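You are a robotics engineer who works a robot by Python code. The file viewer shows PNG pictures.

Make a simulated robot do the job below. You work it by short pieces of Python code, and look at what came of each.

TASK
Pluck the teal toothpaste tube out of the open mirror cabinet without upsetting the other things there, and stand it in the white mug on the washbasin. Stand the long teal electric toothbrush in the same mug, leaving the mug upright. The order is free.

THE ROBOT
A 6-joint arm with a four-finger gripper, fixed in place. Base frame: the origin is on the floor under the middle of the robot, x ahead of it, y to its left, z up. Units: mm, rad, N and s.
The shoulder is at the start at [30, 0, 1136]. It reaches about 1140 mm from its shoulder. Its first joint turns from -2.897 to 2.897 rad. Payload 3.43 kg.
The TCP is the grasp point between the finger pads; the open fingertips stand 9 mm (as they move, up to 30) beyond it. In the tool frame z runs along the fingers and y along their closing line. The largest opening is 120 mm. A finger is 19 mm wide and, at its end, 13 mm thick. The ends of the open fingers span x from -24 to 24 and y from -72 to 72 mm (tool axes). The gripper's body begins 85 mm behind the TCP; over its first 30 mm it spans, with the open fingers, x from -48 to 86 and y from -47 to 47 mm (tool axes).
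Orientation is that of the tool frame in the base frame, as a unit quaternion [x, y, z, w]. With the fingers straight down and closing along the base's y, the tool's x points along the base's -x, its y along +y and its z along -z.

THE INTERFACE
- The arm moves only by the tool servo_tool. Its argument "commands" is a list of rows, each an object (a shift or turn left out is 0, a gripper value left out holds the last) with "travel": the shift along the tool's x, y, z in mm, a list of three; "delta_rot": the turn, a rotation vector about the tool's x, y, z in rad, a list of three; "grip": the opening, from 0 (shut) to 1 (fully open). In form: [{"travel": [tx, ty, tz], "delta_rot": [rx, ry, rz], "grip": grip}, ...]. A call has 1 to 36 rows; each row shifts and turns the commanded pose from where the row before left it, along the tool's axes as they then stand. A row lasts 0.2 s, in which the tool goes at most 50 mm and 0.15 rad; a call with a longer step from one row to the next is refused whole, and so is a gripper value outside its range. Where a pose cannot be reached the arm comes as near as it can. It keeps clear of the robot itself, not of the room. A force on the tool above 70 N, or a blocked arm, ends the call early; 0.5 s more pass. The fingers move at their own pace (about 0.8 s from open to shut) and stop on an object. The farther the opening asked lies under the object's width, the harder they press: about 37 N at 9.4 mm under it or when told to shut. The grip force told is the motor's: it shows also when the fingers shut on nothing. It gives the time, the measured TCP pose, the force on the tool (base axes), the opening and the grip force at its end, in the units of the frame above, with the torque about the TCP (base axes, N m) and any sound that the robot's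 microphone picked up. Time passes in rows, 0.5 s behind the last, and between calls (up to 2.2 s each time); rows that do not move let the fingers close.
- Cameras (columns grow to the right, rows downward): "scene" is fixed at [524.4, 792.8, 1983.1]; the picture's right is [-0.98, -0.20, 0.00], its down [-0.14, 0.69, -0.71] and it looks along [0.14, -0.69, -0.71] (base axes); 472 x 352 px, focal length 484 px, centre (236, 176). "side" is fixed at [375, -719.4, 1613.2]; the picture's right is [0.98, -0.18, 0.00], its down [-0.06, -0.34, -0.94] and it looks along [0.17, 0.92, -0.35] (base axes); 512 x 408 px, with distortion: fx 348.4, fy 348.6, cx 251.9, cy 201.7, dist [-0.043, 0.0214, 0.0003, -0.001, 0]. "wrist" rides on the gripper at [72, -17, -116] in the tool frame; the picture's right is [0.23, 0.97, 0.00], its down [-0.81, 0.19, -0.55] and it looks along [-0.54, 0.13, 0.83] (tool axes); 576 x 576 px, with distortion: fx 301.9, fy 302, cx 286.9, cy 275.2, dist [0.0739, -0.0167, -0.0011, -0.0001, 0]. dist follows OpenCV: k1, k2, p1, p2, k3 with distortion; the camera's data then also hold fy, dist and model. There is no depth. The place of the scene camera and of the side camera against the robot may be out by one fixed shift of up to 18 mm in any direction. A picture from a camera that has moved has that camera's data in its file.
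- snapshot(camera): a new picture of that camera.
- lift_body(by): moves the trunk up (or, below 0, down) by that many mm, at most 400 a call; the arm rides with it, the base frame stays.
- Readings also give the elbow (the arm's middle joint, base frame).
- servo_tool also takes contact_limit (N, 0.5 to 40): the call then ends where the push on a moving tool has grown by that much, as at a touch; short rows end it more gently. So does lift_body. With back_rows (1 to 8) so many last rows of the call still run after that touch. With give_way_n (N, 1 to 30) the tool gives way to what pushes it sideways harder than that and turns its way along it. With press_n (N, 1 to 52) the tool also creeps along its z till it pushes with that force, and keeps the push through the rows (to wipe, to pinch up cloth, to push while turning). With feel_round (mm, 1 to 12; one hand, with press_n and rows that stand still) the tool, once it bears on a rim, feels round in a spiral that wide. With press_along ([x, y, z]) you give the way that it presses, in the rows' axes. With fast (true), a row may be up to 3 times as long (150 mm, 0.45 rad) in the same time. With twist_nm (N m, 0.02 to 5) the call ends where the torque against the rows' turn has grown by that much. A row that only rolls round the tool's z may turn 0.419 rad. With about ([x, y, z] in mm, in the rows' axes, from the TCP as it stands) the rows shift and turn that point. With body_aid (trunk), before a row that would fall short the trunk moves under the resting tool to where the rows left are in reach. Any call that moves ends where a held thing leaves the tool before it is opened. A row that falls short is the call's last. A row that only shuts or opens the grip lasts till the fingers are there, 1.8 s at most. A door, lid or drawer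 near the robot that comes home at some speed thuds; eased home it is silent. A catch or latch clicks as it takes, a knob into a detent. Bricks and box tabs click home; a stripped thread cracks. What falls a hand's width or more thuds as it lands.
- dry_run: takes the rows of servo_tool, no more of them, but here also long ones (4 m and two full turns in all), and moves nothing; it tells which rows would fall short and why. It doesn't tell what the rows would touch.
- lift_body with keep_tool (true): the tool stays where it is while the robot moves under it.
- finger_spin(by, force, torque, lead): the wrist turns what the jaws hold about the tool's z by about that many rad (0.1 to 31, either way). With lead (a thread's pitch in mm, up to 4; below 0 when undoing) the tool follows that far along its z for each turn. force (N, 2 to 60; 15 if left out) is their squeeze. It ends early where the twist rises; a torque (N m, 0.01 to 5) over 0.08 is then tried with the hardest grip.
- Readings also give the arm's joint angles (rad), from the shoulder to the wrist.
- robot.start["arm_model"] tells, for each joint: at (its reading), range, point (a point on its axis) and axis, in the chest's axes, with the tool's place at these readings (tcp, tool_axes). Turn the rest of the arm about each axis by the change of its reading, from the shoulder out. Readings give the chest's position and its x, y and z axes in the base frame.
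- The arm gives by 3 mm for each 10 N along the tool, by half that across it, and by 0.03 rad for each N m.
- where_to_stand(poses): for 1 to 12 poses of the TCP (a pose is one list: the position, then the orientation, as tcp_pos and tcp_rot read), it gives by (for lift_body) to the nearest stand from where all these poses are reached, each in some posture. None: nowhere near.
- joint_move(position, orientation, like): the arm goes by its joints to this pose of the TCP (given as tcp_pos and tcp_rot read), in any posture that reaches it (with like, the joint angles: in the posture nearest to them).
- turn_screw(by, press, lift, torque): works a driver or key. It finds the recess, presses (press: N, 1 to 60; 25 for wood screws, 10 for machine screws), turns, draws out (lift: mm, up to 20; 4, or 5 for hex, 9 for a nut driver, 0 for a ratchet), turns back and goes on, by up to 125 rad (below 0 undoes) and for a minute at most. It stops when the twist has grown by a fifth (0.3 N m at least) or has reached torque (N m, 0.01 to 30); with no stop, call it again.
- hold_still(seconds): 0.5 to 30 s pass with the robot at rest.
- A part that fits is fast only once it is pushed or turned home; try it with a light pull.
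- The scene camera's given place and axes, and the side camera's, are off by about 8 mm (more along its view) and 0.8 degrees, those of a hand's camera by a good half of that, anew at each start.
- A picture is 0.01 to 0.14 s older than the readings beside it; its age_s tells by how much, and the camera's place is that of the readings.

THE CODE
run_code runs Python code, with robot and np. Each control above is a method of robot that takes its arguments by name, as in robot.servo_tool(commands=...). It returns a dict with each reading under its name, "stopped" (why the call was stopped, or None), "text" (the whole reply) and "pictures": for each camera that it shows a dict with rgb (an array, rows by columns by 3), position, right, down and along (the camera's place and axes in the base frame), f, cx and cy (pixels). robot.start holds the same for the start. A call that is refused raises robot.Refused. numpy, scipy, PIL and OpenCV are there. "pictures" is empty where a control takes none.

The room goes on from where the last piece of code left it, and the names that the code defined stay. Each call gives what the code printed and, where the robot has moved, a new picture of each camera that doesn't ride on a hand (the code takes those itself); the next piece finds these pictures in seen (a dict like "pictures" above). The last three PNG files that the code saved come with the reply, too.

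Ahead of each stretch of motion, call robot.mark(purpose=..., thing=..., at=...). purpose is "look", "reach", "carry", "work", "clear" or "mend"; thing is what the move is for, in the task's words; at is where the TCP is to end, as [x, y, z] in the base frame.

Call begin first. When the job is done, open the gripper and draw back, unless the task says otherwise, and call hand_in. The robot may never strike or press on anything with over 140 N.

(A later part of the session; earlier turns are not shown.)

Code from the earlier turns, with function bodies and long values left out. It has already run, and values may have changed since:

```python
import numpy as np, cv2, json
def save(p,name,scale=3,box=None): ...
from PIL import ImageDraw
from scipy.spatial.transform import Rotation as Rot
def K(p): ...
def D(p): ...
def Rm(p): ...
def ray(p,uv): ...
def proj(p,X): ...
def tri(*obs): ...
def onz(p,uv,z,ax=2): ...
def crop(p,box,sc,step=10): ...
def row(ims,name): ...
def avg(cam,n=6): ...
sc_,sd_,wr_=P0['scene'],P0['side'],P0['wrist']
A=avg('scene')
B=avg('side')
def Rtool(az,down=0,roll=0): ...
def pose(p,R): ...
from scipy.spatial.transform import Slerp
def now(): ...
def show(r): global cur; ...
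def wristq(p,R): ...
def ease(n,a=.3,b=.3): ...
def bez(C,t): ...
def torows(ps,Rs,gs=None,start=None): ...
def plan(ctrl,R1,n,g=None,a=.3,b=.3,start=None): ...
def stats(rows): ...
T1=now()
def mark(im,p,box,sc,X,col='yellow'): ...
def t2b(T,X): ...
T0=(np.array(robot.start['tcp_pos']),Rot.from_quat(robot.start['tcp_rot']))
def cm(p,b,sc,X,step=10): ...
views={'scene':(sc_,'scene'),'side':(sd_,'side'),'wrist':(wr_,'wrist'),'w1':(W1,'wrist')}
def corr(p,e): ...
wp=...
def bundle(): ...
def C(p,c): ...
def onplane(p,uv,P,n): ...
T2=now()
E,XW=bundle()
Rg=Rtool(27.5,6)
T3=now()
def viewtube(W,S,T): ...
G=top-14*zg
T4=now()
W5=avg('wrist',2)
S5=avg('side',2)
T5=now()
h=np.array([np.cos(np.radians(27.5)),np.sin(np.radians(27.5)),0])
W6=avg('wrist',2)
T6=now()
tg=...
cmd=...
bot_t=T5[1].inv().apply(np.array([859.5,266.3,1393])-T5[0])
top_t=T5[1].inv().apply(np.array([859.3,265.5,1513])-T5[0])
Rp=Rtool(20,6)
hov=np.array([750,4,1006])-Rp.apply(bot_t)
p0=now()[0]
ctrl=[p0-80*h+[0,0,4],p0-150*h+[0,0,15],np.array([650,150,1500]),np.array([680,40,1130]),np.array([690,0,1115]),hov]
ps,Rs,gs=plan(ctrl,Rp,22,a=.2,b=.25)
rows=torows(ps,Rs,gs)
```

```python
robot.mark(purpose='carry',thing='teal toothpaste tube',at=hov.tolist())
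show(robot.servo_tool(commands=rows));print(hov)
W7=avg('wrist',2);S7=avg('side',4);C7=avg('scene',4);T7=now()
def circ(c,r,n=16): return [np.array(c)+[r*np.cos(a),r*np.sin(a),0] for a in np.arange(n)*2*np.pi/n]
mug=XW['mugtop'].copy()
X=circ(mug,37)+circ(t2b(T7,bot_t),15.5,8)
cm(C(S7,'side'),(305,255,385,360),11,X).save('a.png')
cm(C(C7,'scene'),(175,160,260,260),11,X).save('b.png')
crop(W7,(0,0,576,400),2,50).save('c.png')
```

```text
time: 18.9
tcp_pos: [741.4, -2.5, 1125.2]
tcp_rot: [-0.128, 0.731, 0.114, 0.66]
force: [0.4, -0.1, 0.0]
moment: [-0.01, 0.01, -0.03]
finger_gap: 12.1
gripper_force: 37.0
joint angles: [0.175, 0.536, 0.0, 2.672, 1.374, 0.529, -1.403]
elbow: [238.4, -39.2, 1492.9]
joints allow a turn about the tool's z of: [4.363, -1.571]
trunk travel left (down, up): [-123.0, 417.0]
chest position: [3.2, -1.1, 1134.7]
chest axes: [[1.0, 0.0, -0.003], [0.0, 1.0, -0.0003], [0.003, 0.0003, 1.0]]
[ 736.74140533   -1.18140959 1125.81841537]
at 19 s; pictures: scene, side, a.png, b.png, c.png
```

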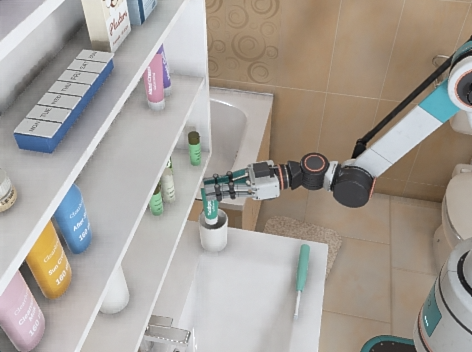

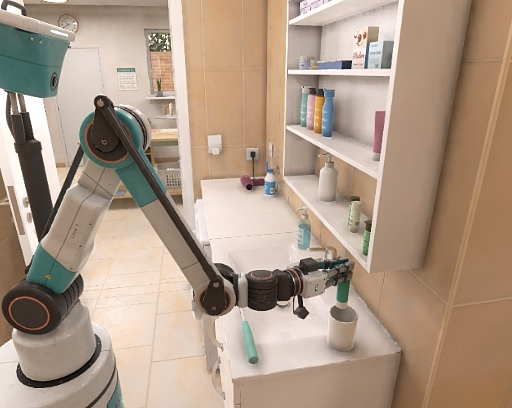

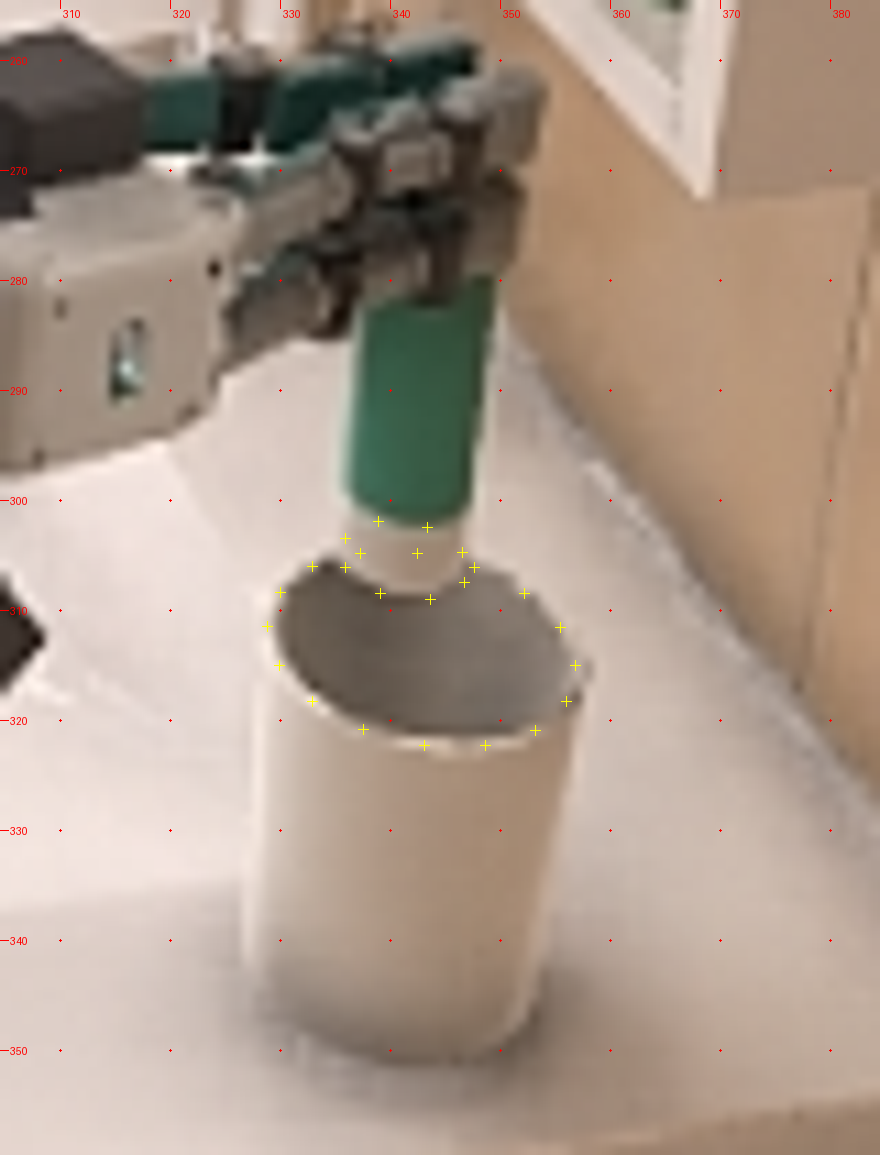

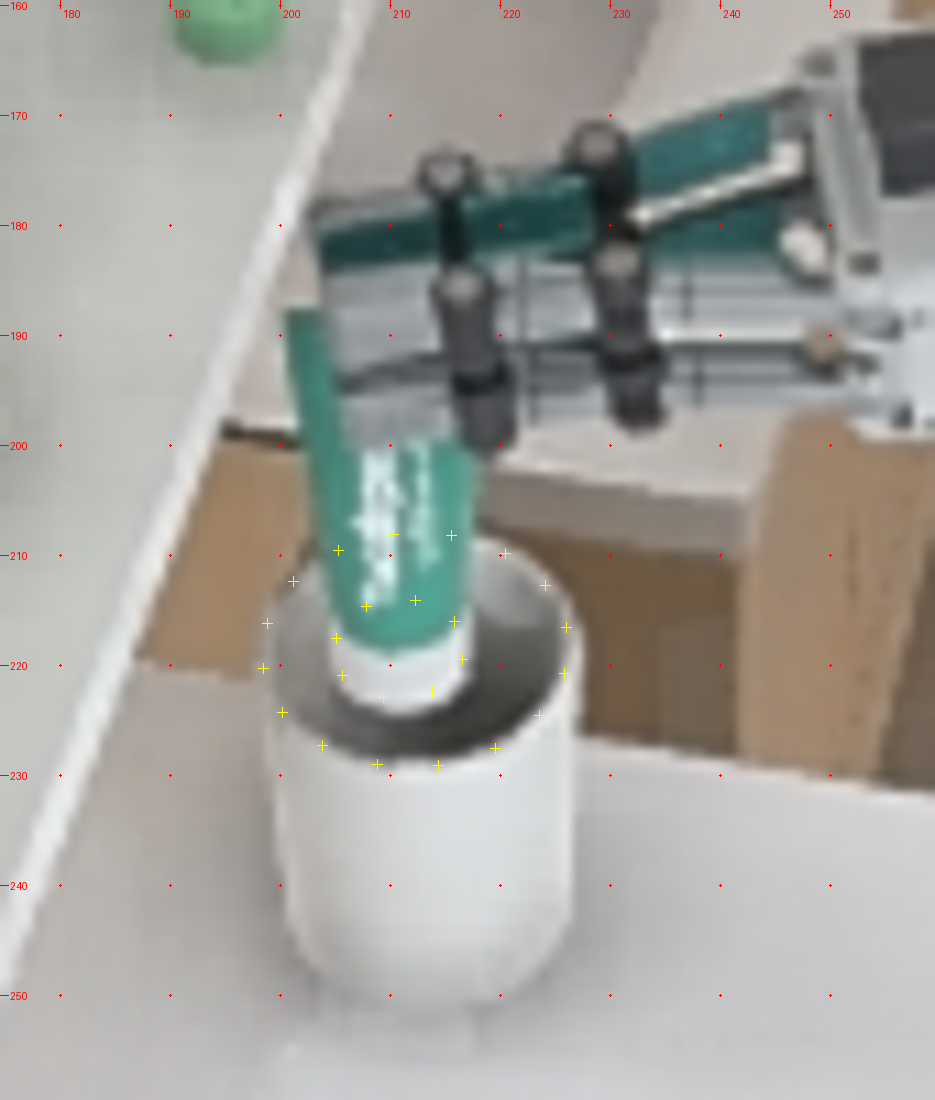

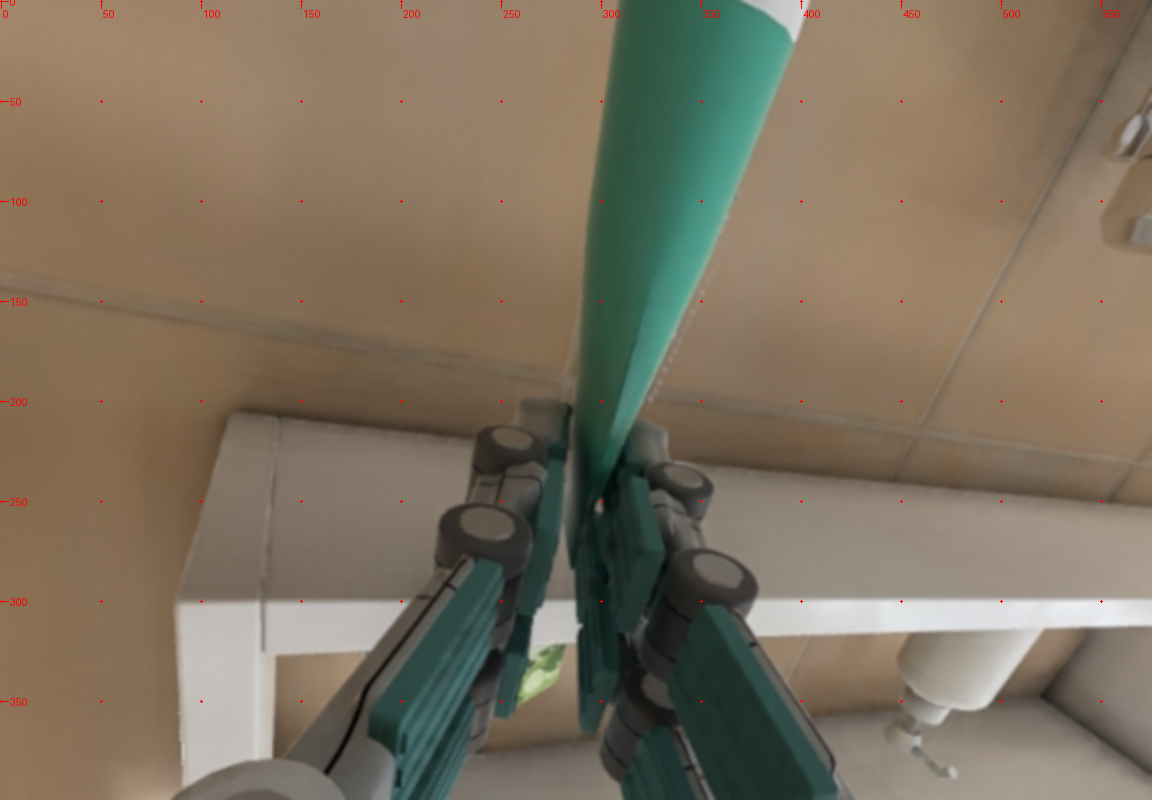

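```python
s7,c7=C(S7,'side'),C(C7,'scene')
print('cap top ring centre',tri((s7,(341.6,299.0)),(c7,(210.8,213.9))),t2b(T7,bot_t)+[0,0,20.5])
print('mug',tri((s7,(343.3,313.2)),(c7,(212.5,218.4))))
print('cab corner',tri((s7,(368.5,272.3)),(C(W7,'wrist'),(87.5,300.5)),(c7,(211,152.5))))
m=np.array([754.3,-11.2,0])
def ov(p,b):
    im=crop(p,b,14);d=ImageDraw.Draw(im)
    for z,r,col in[(990,39,'yellow'),(900,37,'cyan'),(887,33,'red')]:
        for u,v in proj(p,circ(m+[0,0,z],r,48)):
            x,y=(u-b[0]+.5)*14,(v-b[1]+.5)*14;d.ellipse([x-1.5,y-1.5,x+1.5,y+1.5],fill=col)
    return im
row([ov(C(B,'side'),(320,298,365,358)),ov(C(A,'scene'),(192,200,234,258)),ov(C(wr_,'wrist'),(200,228,242,278))],'a.png')
```

```text
cap top ring centre (array([ 754.3,    3.7, 1025.6]), [0.3, 0.3]) [ 755.03639266    2.45791613 1025.91453401]
mug (array([755.3, -11.7, 990.1]), [1.0, 1.0])
cab corner (array([ 770.8,  -83.5, 1160.2]), [1.5, 1.6, 0.8])
at 19 s; pictures: a.png
```

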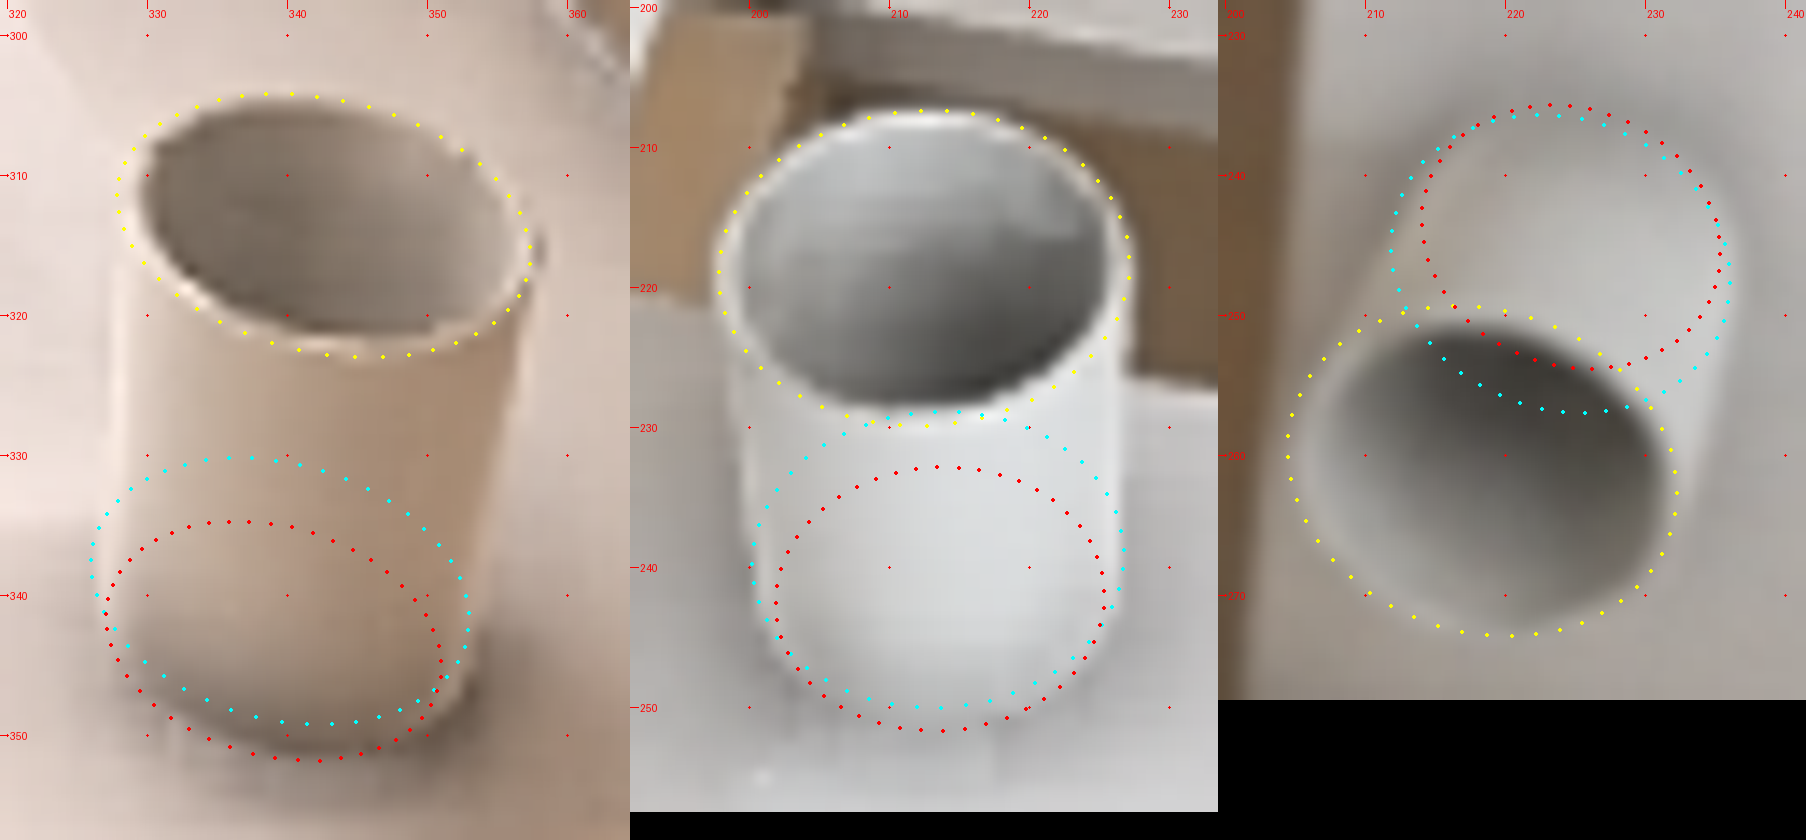

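```python
robot.mark(purpose='carry',thing='teal toothpaste tube',at=(now()[0]-[0,0,107]).tolist())
show(robot.lift_body(by=-107,contact_limit=3))
W8=avg('wrist',2);S8=avg('side',4);C8=avg('scene',4);T8=now()
mug=np.array([755,-11.4,990.]);X=circ(mug,37)
row([cm(C(S8,'side'),(305,275,375,360),11,X),cm(C(C8,'scene'),(185,180,255,260),11,X)],'a.png')
cm(C(W8,'wrist'),(100,0,500,340),3,circ(mug,39,36),20).save('c.png')
```

```text
time: 26.1
tcp_pos: [739.4, -1.3, 1019.4]
tcp_rot: [-0.129, 0.731, 0.115, 0.66]
force: [0.0, -0.3, -1.0]
moment: [0.0, 0.03, -0.03]
finger_gap: 12.1
gripper_force: 37.1
joint angles: [0.173, 0.539, 0.0, 2.672, 1.374, 0.529, -1.403]
elbow: [241.9, -37.4, 1388.9]
trunk travel left (down, up): [-16.0, 524.0]
chest position: [3.5, 1.3, 1029.6]
chest axes: [[1.0, 0.0, -0.003], [0.0, 1.0, -0.0003], [0.003, 0.0003, 1.0]]
at 26 s; pictures: scene, side, a.png, c.png
```

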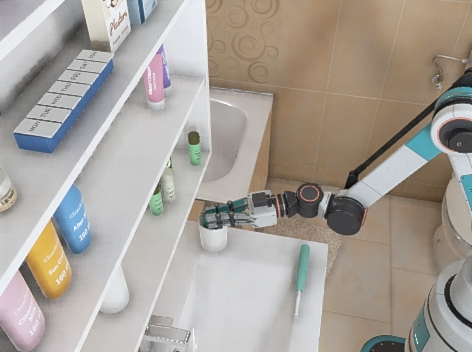

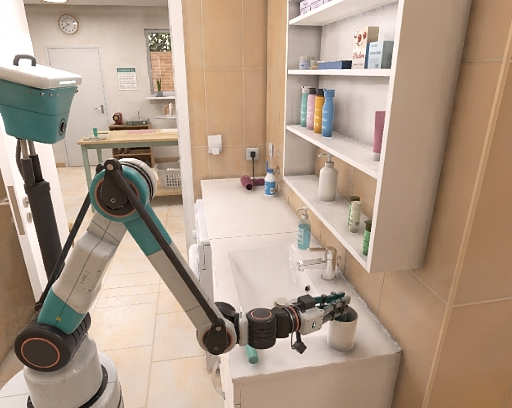

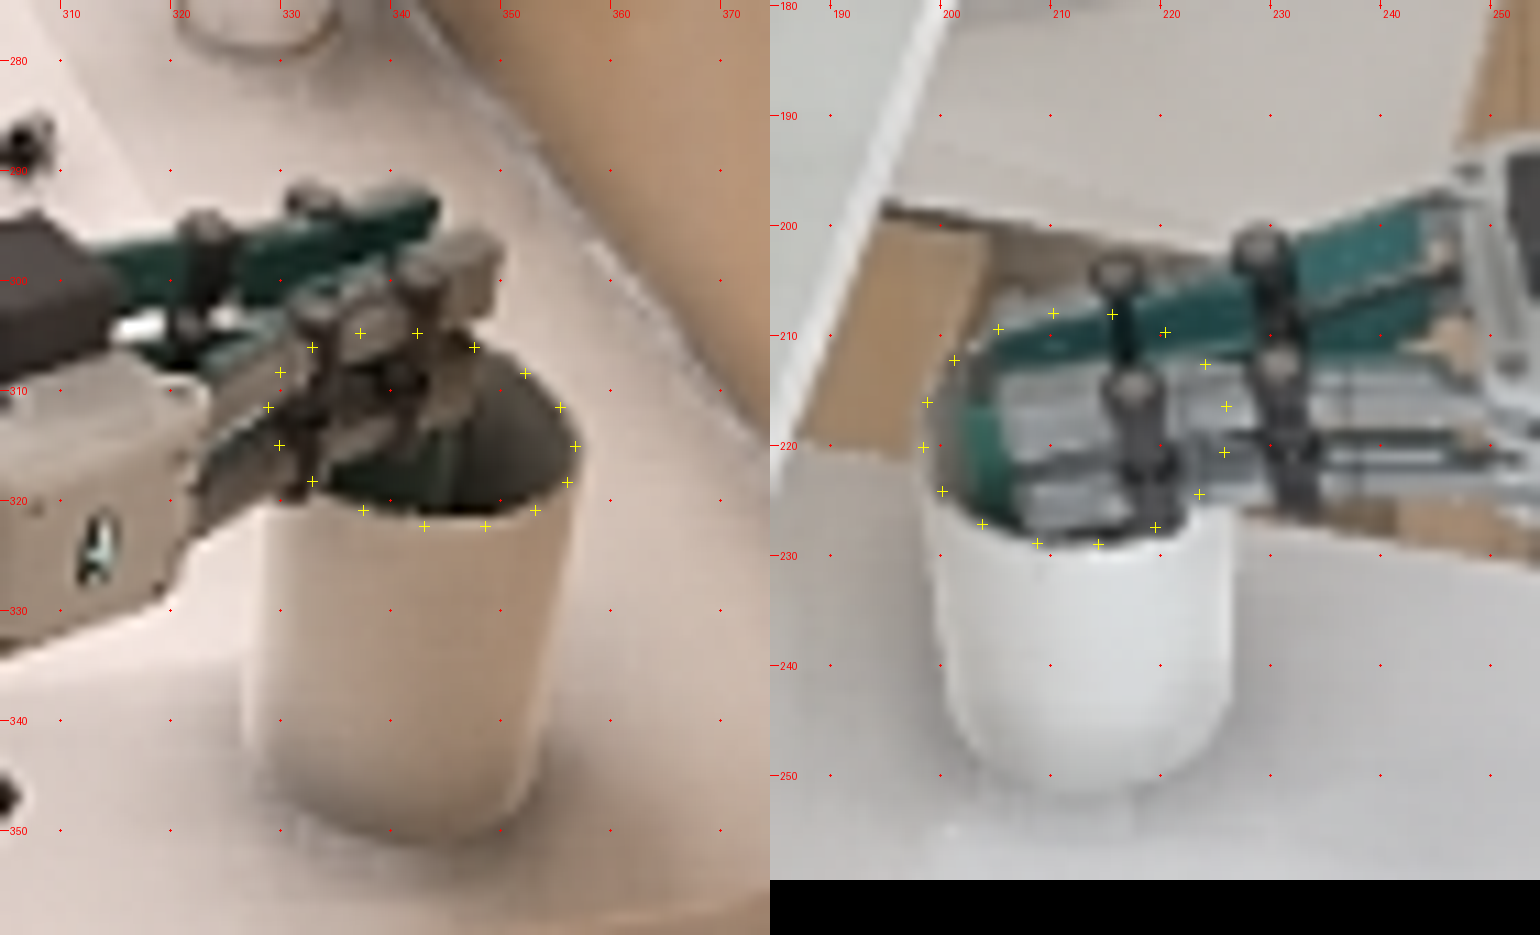

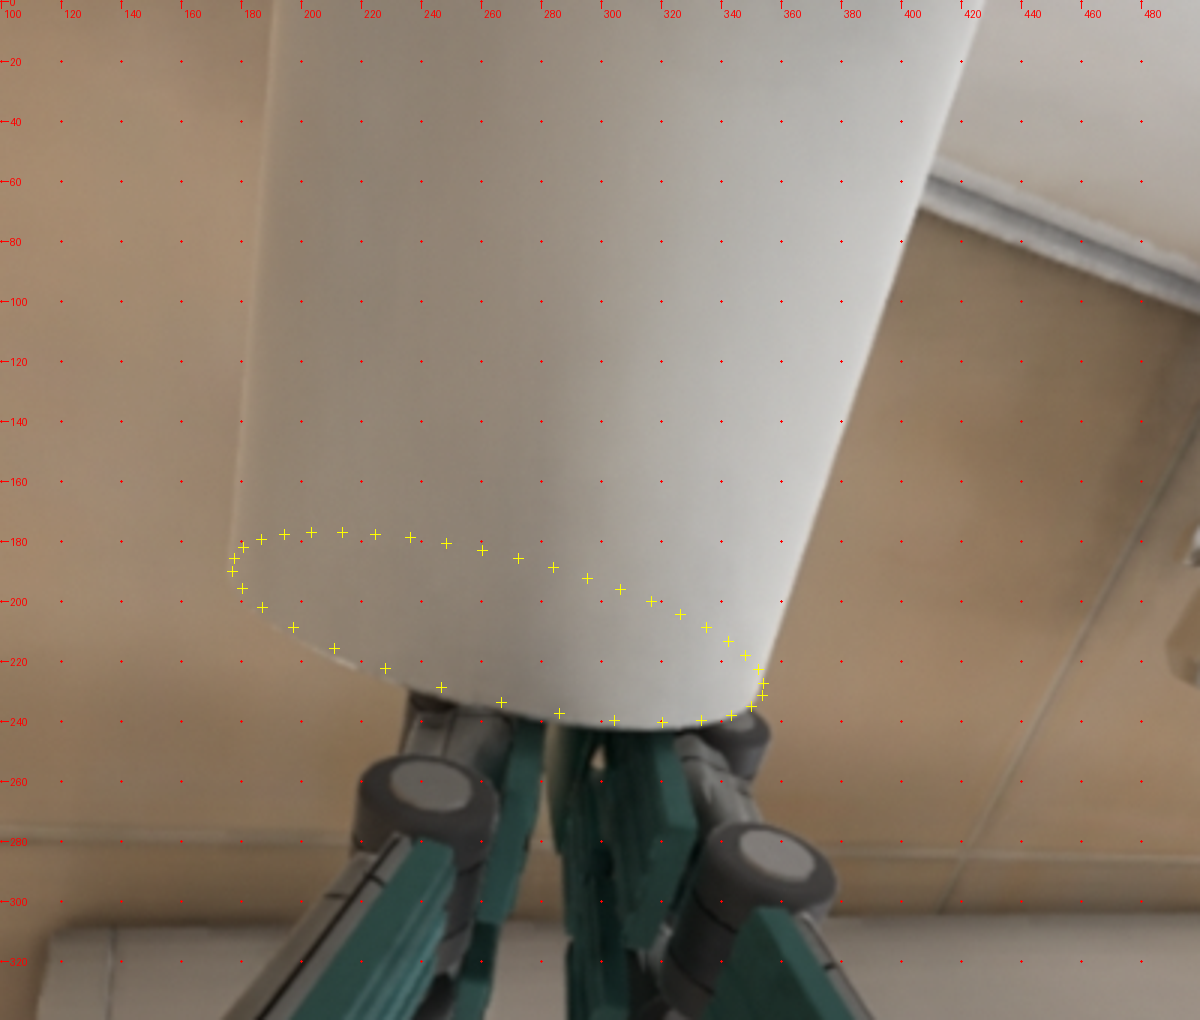

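```python
robot.mark(purpose='clear',thing='teal toothpaste tube',at=now()[0].tolist())
show(robot.servo_tool(commands=[{'grip':17/120},{'grip':22/120}]))
W9=avg('wrist',2);S9=avg('side',4);C9=avg('scene',4);T9=now()
row([crop(S9,(305,275,375,360),11),crop(C9,(185,180,255,260),11)],'a.png')
row([crop(W8,(200,190,400,340),4,20),crop(W9,(200,190,400,340),4,20)],'c.png')
Rb=Rtool(90,90);hb=np.array([502,80,995.]);p0,R0=now()
n=20;ts=ease(n,.2,.3);sl=Slerp([0,1],Rot.concatenate([R0,Rb]))
ps=[bez([p0,p0+[0,0,45],p0+[-10,-3,75],np.array([560,50,1070]),hb+[0,0,40],hb],t) for t in ts]
us=np.r_[np.zeros(2),ease(n-2,.25,.3)];Rs=[sl(min(u,1)) for u in us]
gs=[None]*5+list(np.linspace(26,62,10)/120)+[None]*5
for p,R in zip(ps,Rs):print(p.round(0),'tip',(p+R.apply([24,0,29])).round(0),'cam',(p+R.apply([96,-17,-136])).round(0),*wristq(p,R))
rows=torows(ps,Rs,gs);stats(rows)
print(robot.dry_run(commands=rows+[{'travel':[0,0,25]}]*3)['text'])
```

```text
time: 27.4
tcp_pos: [739.5, -1.3, 1019.1]
tcp_rot: [-0.129, 0.732, 0.114, 0.659]
force: [-0.2, -0.7, 0.0]
mean force: [0.03, -0.36, 0.08]
moment: [0.0, 0.02, -0.03]
finger_gap: 21.3
gripper_force: 0.1
joint angles: [0.173, 0.538, 0.0, 2.672, 1.368, 0.527, -1.4]
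elbow: [241.9, -37.4, 1388.9]
joints allow a turn about the tool's z of: [4.363, -1.571]
trunk travel left (down, up): [-16.0, 524.0]
chest position: [3.4, 1.2, 1029.5]
chest axes: [[1.0, 0.0, -0.0029], [0.0, 1.0, -0.0002], [0.0029, 0.0002, 1.0]]
[ 739.   -1. 1022.] tip [764.   8. 995.] cam [609. -67. 941.] [ 512.  -83. 1047.] [ 0.17  1.36  0.53 -1.39]
[ 739.   -1. 1029.] tip [ 764.    8. 1002.] cam [608. -67. 948.] [ 512.  -83. 1055.] [ 0.17  1.36  0.53 -1.39]
[ 737.   -1. 1039.] tip [ 762.    8. 1012.] cam [606. -69. 960.] [ 511.  -85. 1068.] [ 0.18  1.34  0.54 -1.38]
[ 733.   -0. 1049.] tip [ 756.    8. 1021.] cam [602. -76. 978.] [ 511.  -90. 1089.] [ 0.19  1.27  0.59 -1.36]
[ 724.    2. 1058.] tip [ 745.   10. 1028.] cam [594. -85. 998.] [ 509.  -96. 1114.] [ 0.2   1.18  0.67 -1.35]
[ 711.    5. 1064.] tip [ 730.   12. 1032.] cam [ 584.  -94. 1019.] [ 507. -101. 1141.] [ 0.21  1.09  0.75 -1.34]
[ 694.   10. 1068.] tip [ 711.   15. 1034.] cam [ 573. -101. 1040.] [ 503. -102. 1167.] [ 0.21  0.99  0.83 -1.34]
[ 674.   17. 1069.] tip [ 688.   19. 1035.] cam [ 559. -105. 1059.] [ 497.  -99. 1190.] [ 0.21  0.89  0.91 -1.35]
[ 651.   24. 1069.] tip [ 663.   25. 1033.] cam [ 545. -105. 1076.] [ 490.  -91. 1210.] [ 0.2   0.8   0.98 -1.35]
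[ 627.   32. 1066.] tip [ 637.   30. 1030.] cam [ 530. -102. 1091.] [ 483.  -80. 1226.] [ 0.18  0.7   1.04 -1.36]
[ 602.   41. 1061.] tip [ 610.   36. 1025.] cam [ 517.  -97. 1104.] [ 476.  -66. 1240.] [ 0.15  0.61  1.11 -1.36]
[ 578.   49. 1055.] tip [ 584.   42. 1018.] cam [ 505.  -89. 1115.] [ 470.  -49. 1249.] [ 0.11  0.51  1.17 -1.36]
[ 555.   58. 1047.] tip [ 560.   48. 1011.] cam [ 497.  -79. 1123.] [ 467.  -30. 1256.] [ 0.07  0.42  1.23 -1.36]
[ 536.   65. 1038.] tip [ 539.   53. 1002.] cam [ 492.  -68. 1129.] [ 466.   -9. 1258.] [ 0.02  0.33  1.29 -1.36]
[ 521.   72. 1028.] tip [523.  56. 993.] cam [ 491.  -56. 1132.] [ 470.   13. 1258.] [-0.03  0.24  1.35 -1.36]
[ 510.   76. 1018.] tip [511.  58. 985.] cam [ 496.  -43. 1134.] [ 477.   35. 1255.] [-0.08  0.16  1.42 -1.36]
[ 505.   79. 1008.] tip [505.  58. 977.] cam [ 503.  -32. 1134.] [ 485.   53. 1249.] [-0.12  0.09  1.48 -1.37]
[ 503.   80. 1001.] tip [503.  57. 971.] cam [ 511.  -23. 1133.] [ 494.   68. 1244.] [-0.15  0.04  1.53 -1.39]
[502.  80. 997.] tip [502.  56. 967.] cam [ 517.  -18. 1132.] [ 500.   77. 1240.] [-0.16  0.01  1.56 -1.4 ]
[502.  80. 995.] tip [502.  56. 966.] cam [ 519.  -16. 1131.] [ 502.   80. 1238.] [-0.17 -0.    1.57 -1.4 ]
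20 rows; max 26.8 0.127
every row is in reach
at 27 s; pictures: scene, side, a.png, c.png
```

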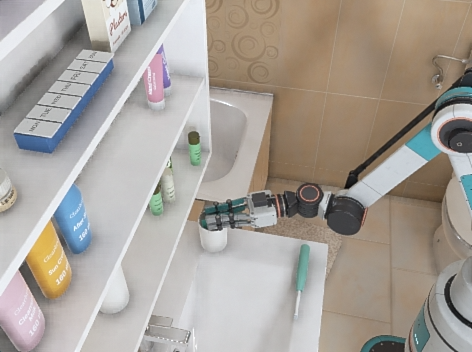

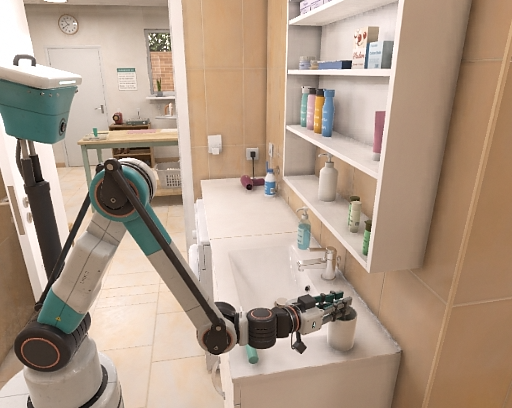

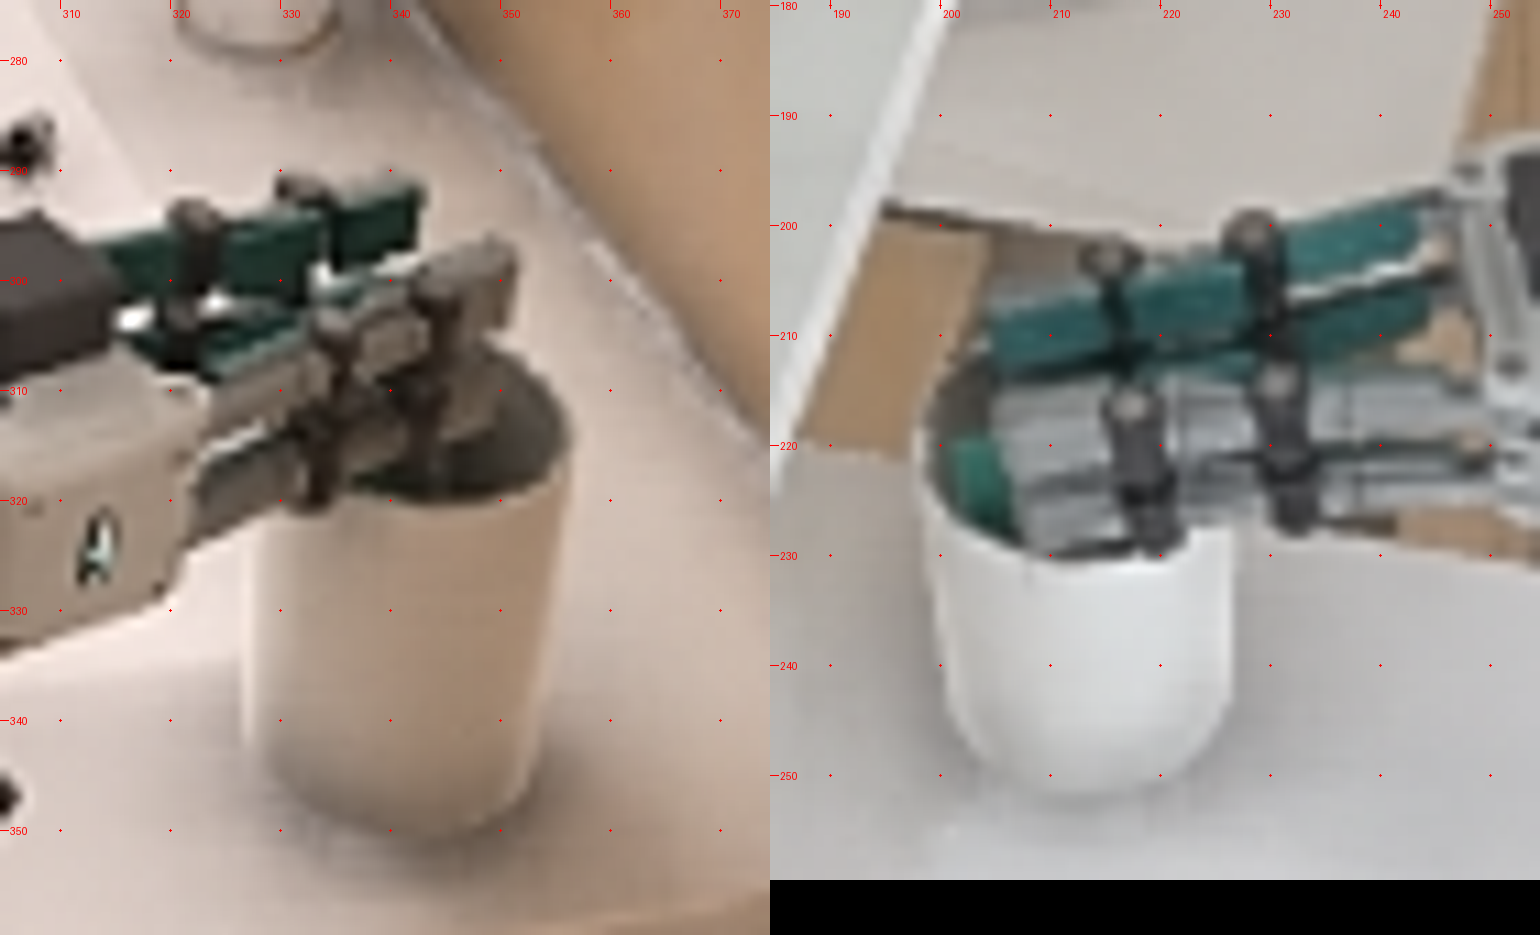

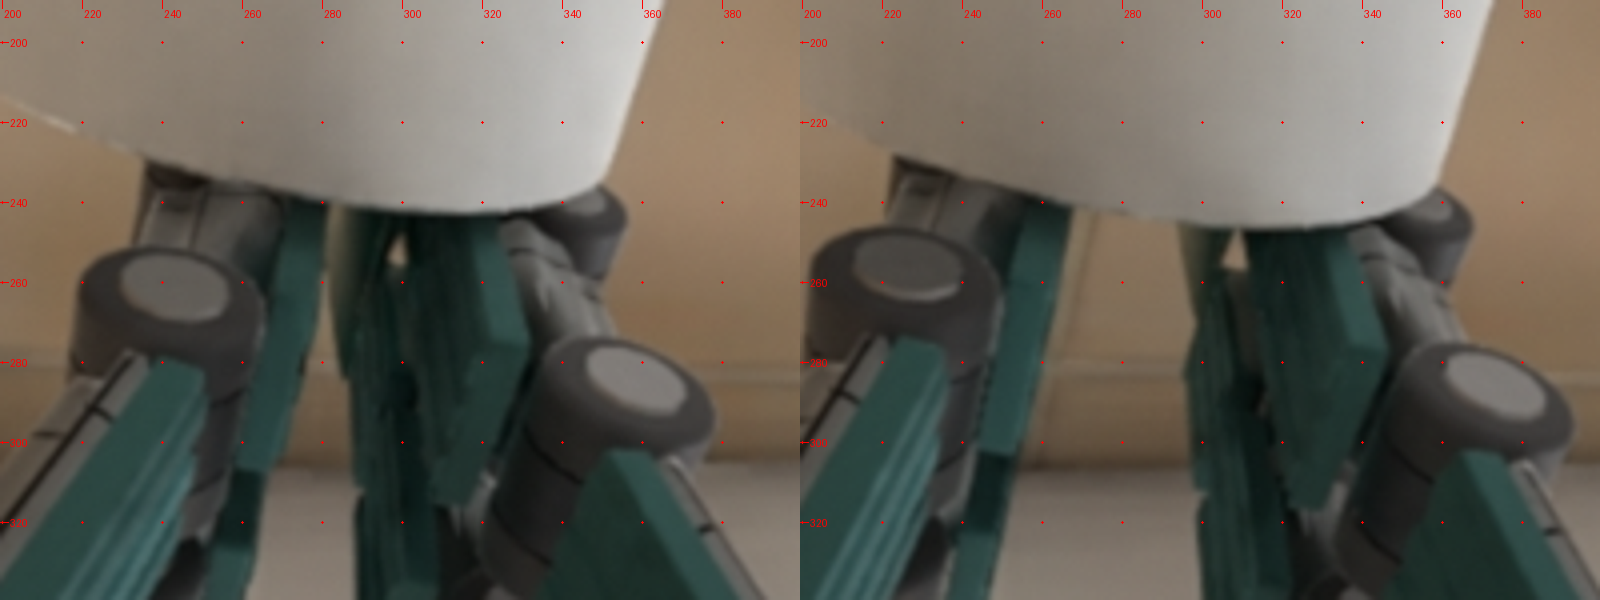

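```python
robot.mark(purpose='reach',thing='teal electric toothbrush',at=hb.tolist())
show(robot.servo_tool(commands=rows))
W10=avg('wrist',3);S10=avg('side',4);C10=avg('scene',4);T10=now()
X=circ(mug,37)
row([cm(C(S10,'side'),(305,275,375,360),11,X),cm(C(C10,'scene'),(185,180,255,260),11,X)],'a.png')
cm(C(W10,'wrist'),(0,0,576,450),2,[XW['butt'],XW['neck'],XW['tip']],50).save('c.png')
```

```text
time: 31.8
tcp_pos: [503.0, 77.7, 993.2]
tcp_rot: [0.708, -0.706, 0.002, -0.002]
force: [-0.4, 0.0, -0.2]
moment: [0.03, 0.02, 0.0]
finger_gap: 62.6
gripper_force: 0.0
joint angles: [-0.164, 0.126, 0.0, 2.138, -0.002, 1.564, -1.412]
elbow: [79.0, 9.4, 1442.2]
joints allow a turn about the tool's z of: [4.363, -1.571]
trunk travel left (down, up): [-16.0, 524.0]
chest position: [3.1, 0.9, 1029.1]
chest axes: [[1.0, 0.0, -0.0022], [0.0, 1.0, -0.0009], [0.0022, 0.0009, 1.0]]
at 32 s; pictures: scene, side, a.png, c.png
```

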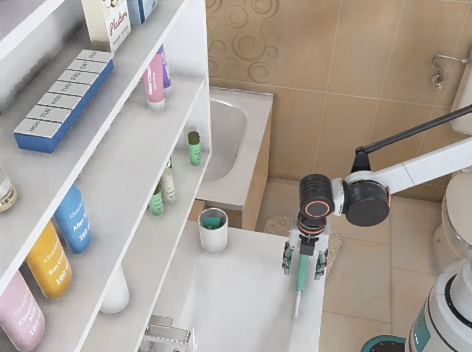

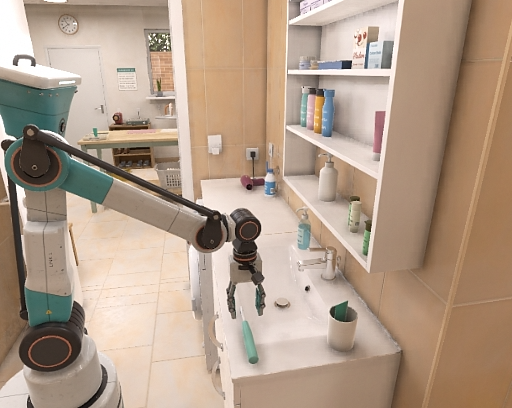

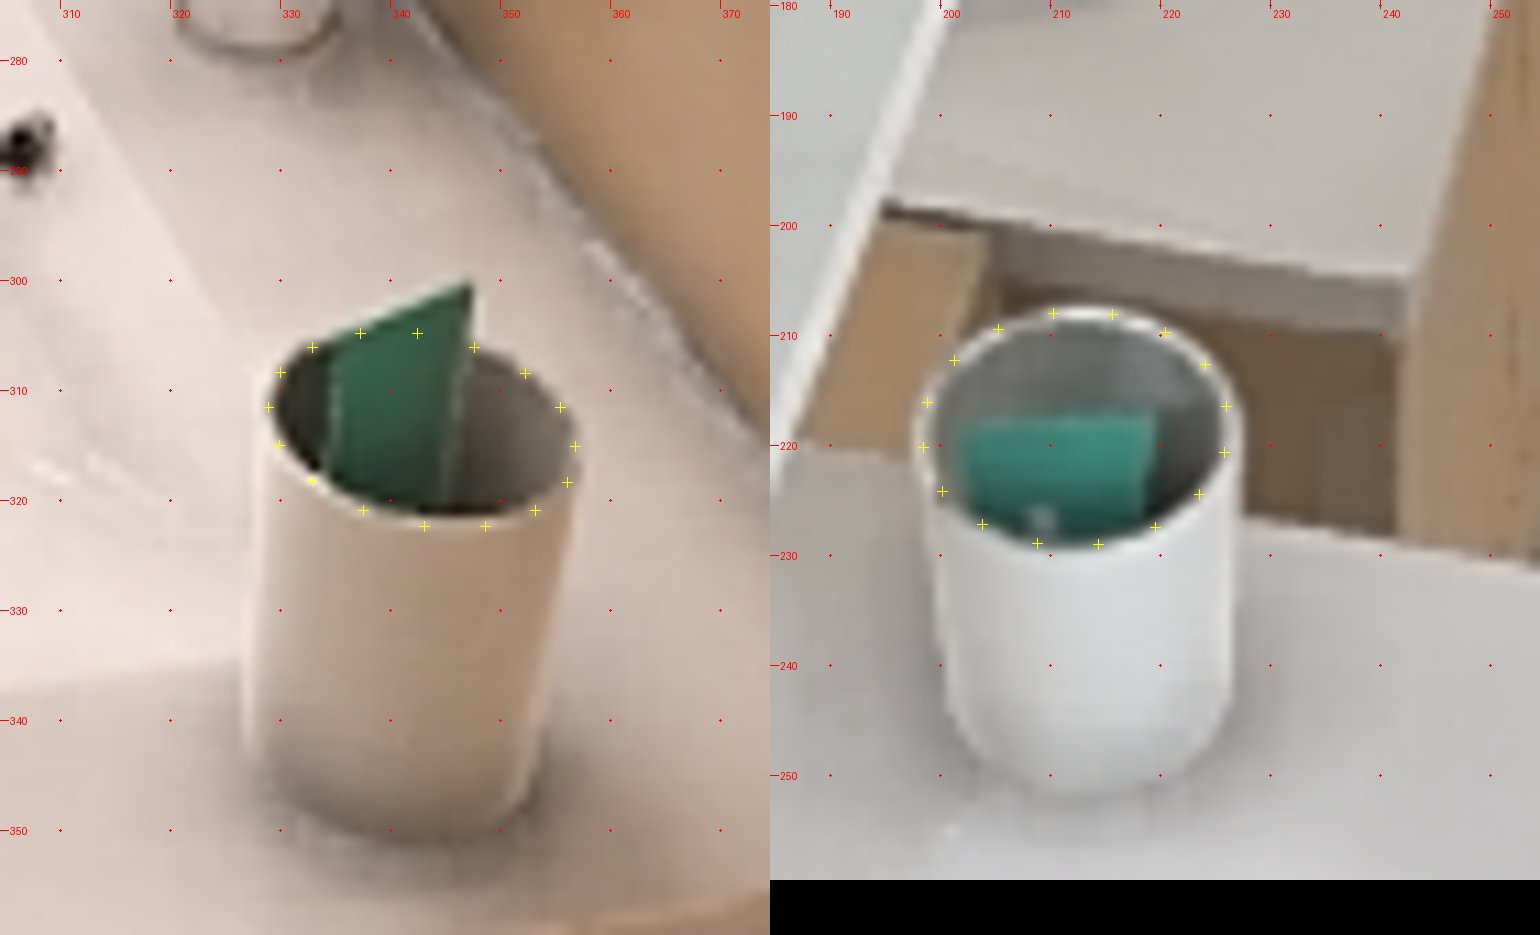

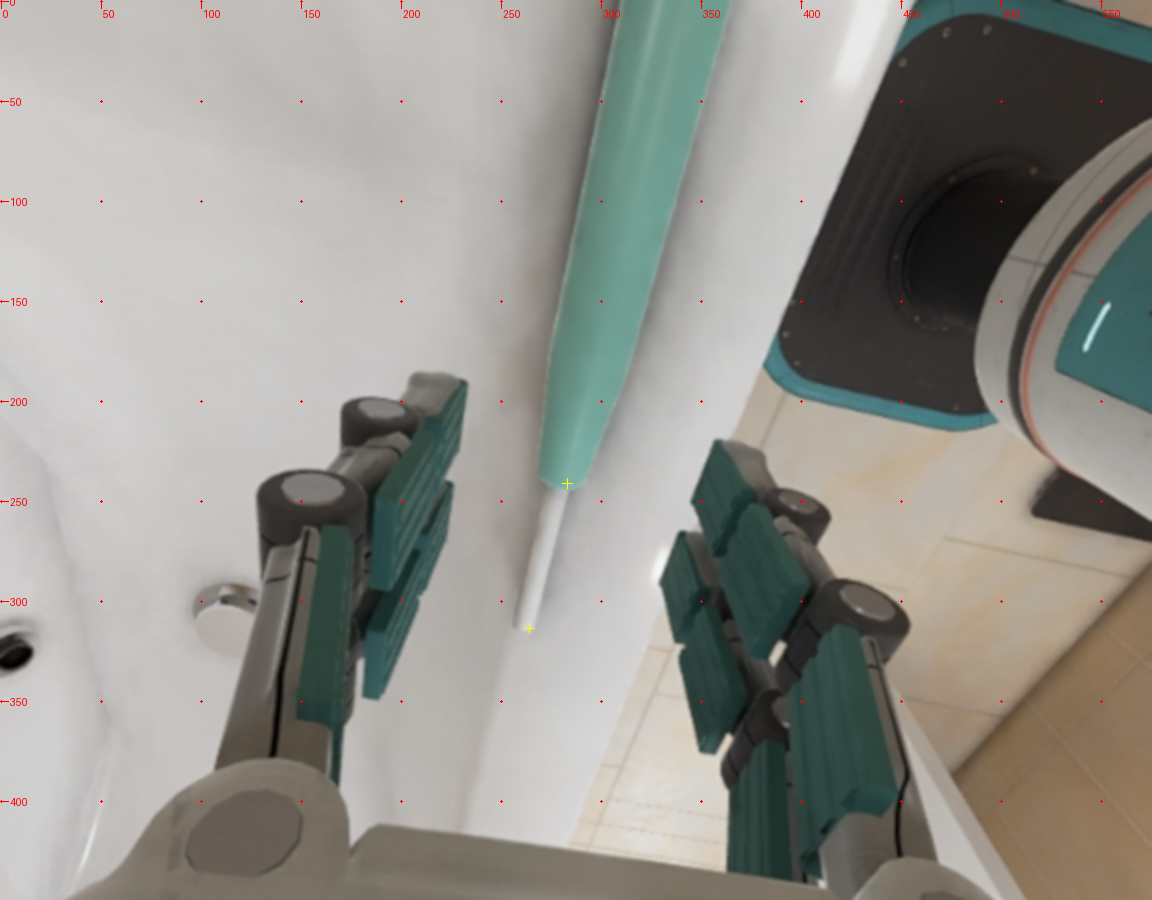

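```python
views['w7']=(W7,'wrist');views['w10']=(W10,'wrist')
wp['cab_bl']['w7']=(87.5,300.5);wp['neck']['w10']=(279.8,238.3);wp['tip']['w10']=(262.3,313);wp['over']['w10']=(5.5,325.5)
wp['tubeA']=dict(side=(334.5,306),scene=(219.8,216.6));wp['tubeB']=dict(side=(347.8,300.2),scene=(201.3,218.2))
E,XW=bundle()
w10=C(W10,'wrist');im=W10['rgb'].astype(float);gm=(im[...,1]-im[...,0])>18
L=[];R_=[]
for v in range(2,240,3):
    us=np.where(gm[v,255:375])[0]+255
    if v>215:us=us[us<320]
    L.append(onz(w10,(us.min()-.5,v),903));R_.append(onz(w10,(us.max()+.5,v),903))
L=np.array(L);R_=np.array(R_)
for y in range(-20,106,8):
    a,b=np.interp(y,L[:,1],L[:,0]),np.interp(y,R_[:,1],R_[:,0]);print(y,round((a+b)/2,1),round(a-b,1))
for uv in [(447,30),(383,170),(305,370)]:print('edge',onz(w10,uv,888).round(1))
cm(w10,(230,150,350,330),6,[XW['neck'],XW['tip']]).save('a.png')
```

```text
res tip wrist [1.2 0.1]
 res greenbot_top side [ 1.3 -0.4]
 res hand wrist 0 [-1.7  0.5]
 res hand wrist 0 [-1.6  0.4]
 res hand w1 1 [ 1.8 -0.3]
 res hand w1 1 [1.9 0.9]
 res hand w1 1 [ 1.7 -0.7]
 res hand w1 1 [ 1.4 -1. ]
 res hand side 1 [-1.9 -0.4]
 res hand side 1 [-2.1 -0.4]
[[ 3.3   4.4   4.6  -0.17  0.21  0.29]
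 [ 3.5  10.   -2.    0.43 -0.1  -0.05]
 [-0.3  -2.2  -2.8  -0.09  0.19  0.16]] [60.8 29.6 10.4 30. ]
corner [442.6 -75.  884.4]
mugtop [756.9 -12.5 989.1]
neck [504.4 104.5 903.3]
butt [504.3 -40.2 899.3]
tip [503.4 179.7 903.3]
drain [676.9 309.8 804.3]
over [771.1 310.8 848.8]
backcorner [911.  -73.6 887.2]
cab_bl [ 771.8  -84.6 1159.5]
greenbot_top [ 794.3  -22.2 1265.1]
pill [ 807.3  251.5 1630.7]
pill2 [ 806.2  433.5 1630.9]
tp_near [ 828.3  313.2 1513.2]
tp_cap [ 852.5  327.7 1414. ]
up_l [ 774.9  670.7 1594.4]
up_lb [ 894.5  660.1 1589.8]
bluecap [ 838.   399.6 1545.1]
t2_near [ 839.   258.6 1512.9]
t2_far [ 879.6  277.6 1515.1]
t2_cap [ 861.5  267.6 1415.4]
ylip [ 821.8  469.1 1544. ]
tubeA [ 734.2   -5.  1010.7]
tubeB [ 779.9   11.  1011.4]
-20 505.0 26.2
-12 504.9 26.1
-4 504.8 26.0
4 505.0 26.7
12 504.6 26.3
20 504.6 26.7
28 504.5 26.5
36 504.6 26.4
44 504.3 26.2
52 504.4 26.8
60 504.3 26.2
68 504.1 25.1
76 504.1 23.1
84 504.1 22.5
92 504.2 20.5
100 504.2 18.6
edge [441.7 -32.7 888. ]
edge [444.6  43.3 888. ]
edge [441. 261. 888.]
at 32 s; pictures: a.png
```

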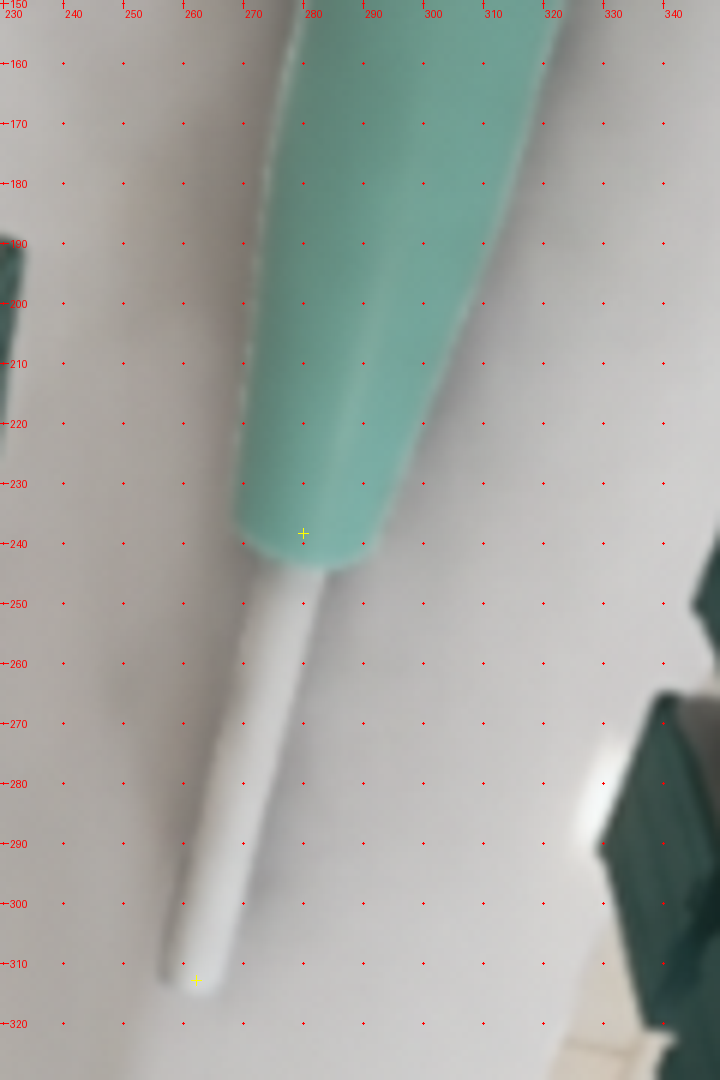

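```python
Gb=np.array([504.0,83.5,921.0]);Rb=Rtool(90.4,90)
ps,Rs,gs=plan([Gb+[0,0,30],Gb],Rb,6,g=(62,46),a=.3,b=.55)
robot.mark(purpose='reach',thing='teal electric toothbrush',at=Gb.tolist())
show(robot.servo_tool(commands=torows(ps,Rs,gs)))
W11=avg('wrist',2);S11=avg('side',3);C11=avg('scene',3);T11=now()
X=[XW['butt'],XW['neck'],XW['tip']]
row([cm(C(S11,'side'),(215,290,285,370),11,X),cm(C(C11,'scene'),(268,240,338,325),11,X)],'a.png')
b=(120,0,480,400);mark(cm(C(W11,'wrist'),b,3,X,20),C(W11,'wrist'),b,3,t2b(T11,[[x,0,20] for x in(-24,0,24,60)]),'cyan').save('c.png')
```

```text
time: 33.4
tcp_pos: [503.5, 83.9, 920.7]
tcp_rot: [0.709, -0.706, 0.002, -0.001]
force: [0.7, -0.3, 0.3]
moment: [0.0, -0.01, -0.01]
finger_gap: 46.2
gripper_force: 0.0
joint angles: [-0.178, 0.25, 0.0, 2.344, -0.003, 1.567, -1.398]
elbow: [128.9, 17.6, 1433.3]
joints allow a turn about the tool's z of: [4.363, -1.571]
trunk travel left (down, up): [-16.0, 524.0]
chest position: [3.1, 0.9, 1029.2]
chest axes: [[1.0, 0.0, -0.0023], [0.0, 1.0, -0.0009], [0.0023, 0.0009, 1.0]]
at 33 s; pictures: scene, side, a.png, c.png
```

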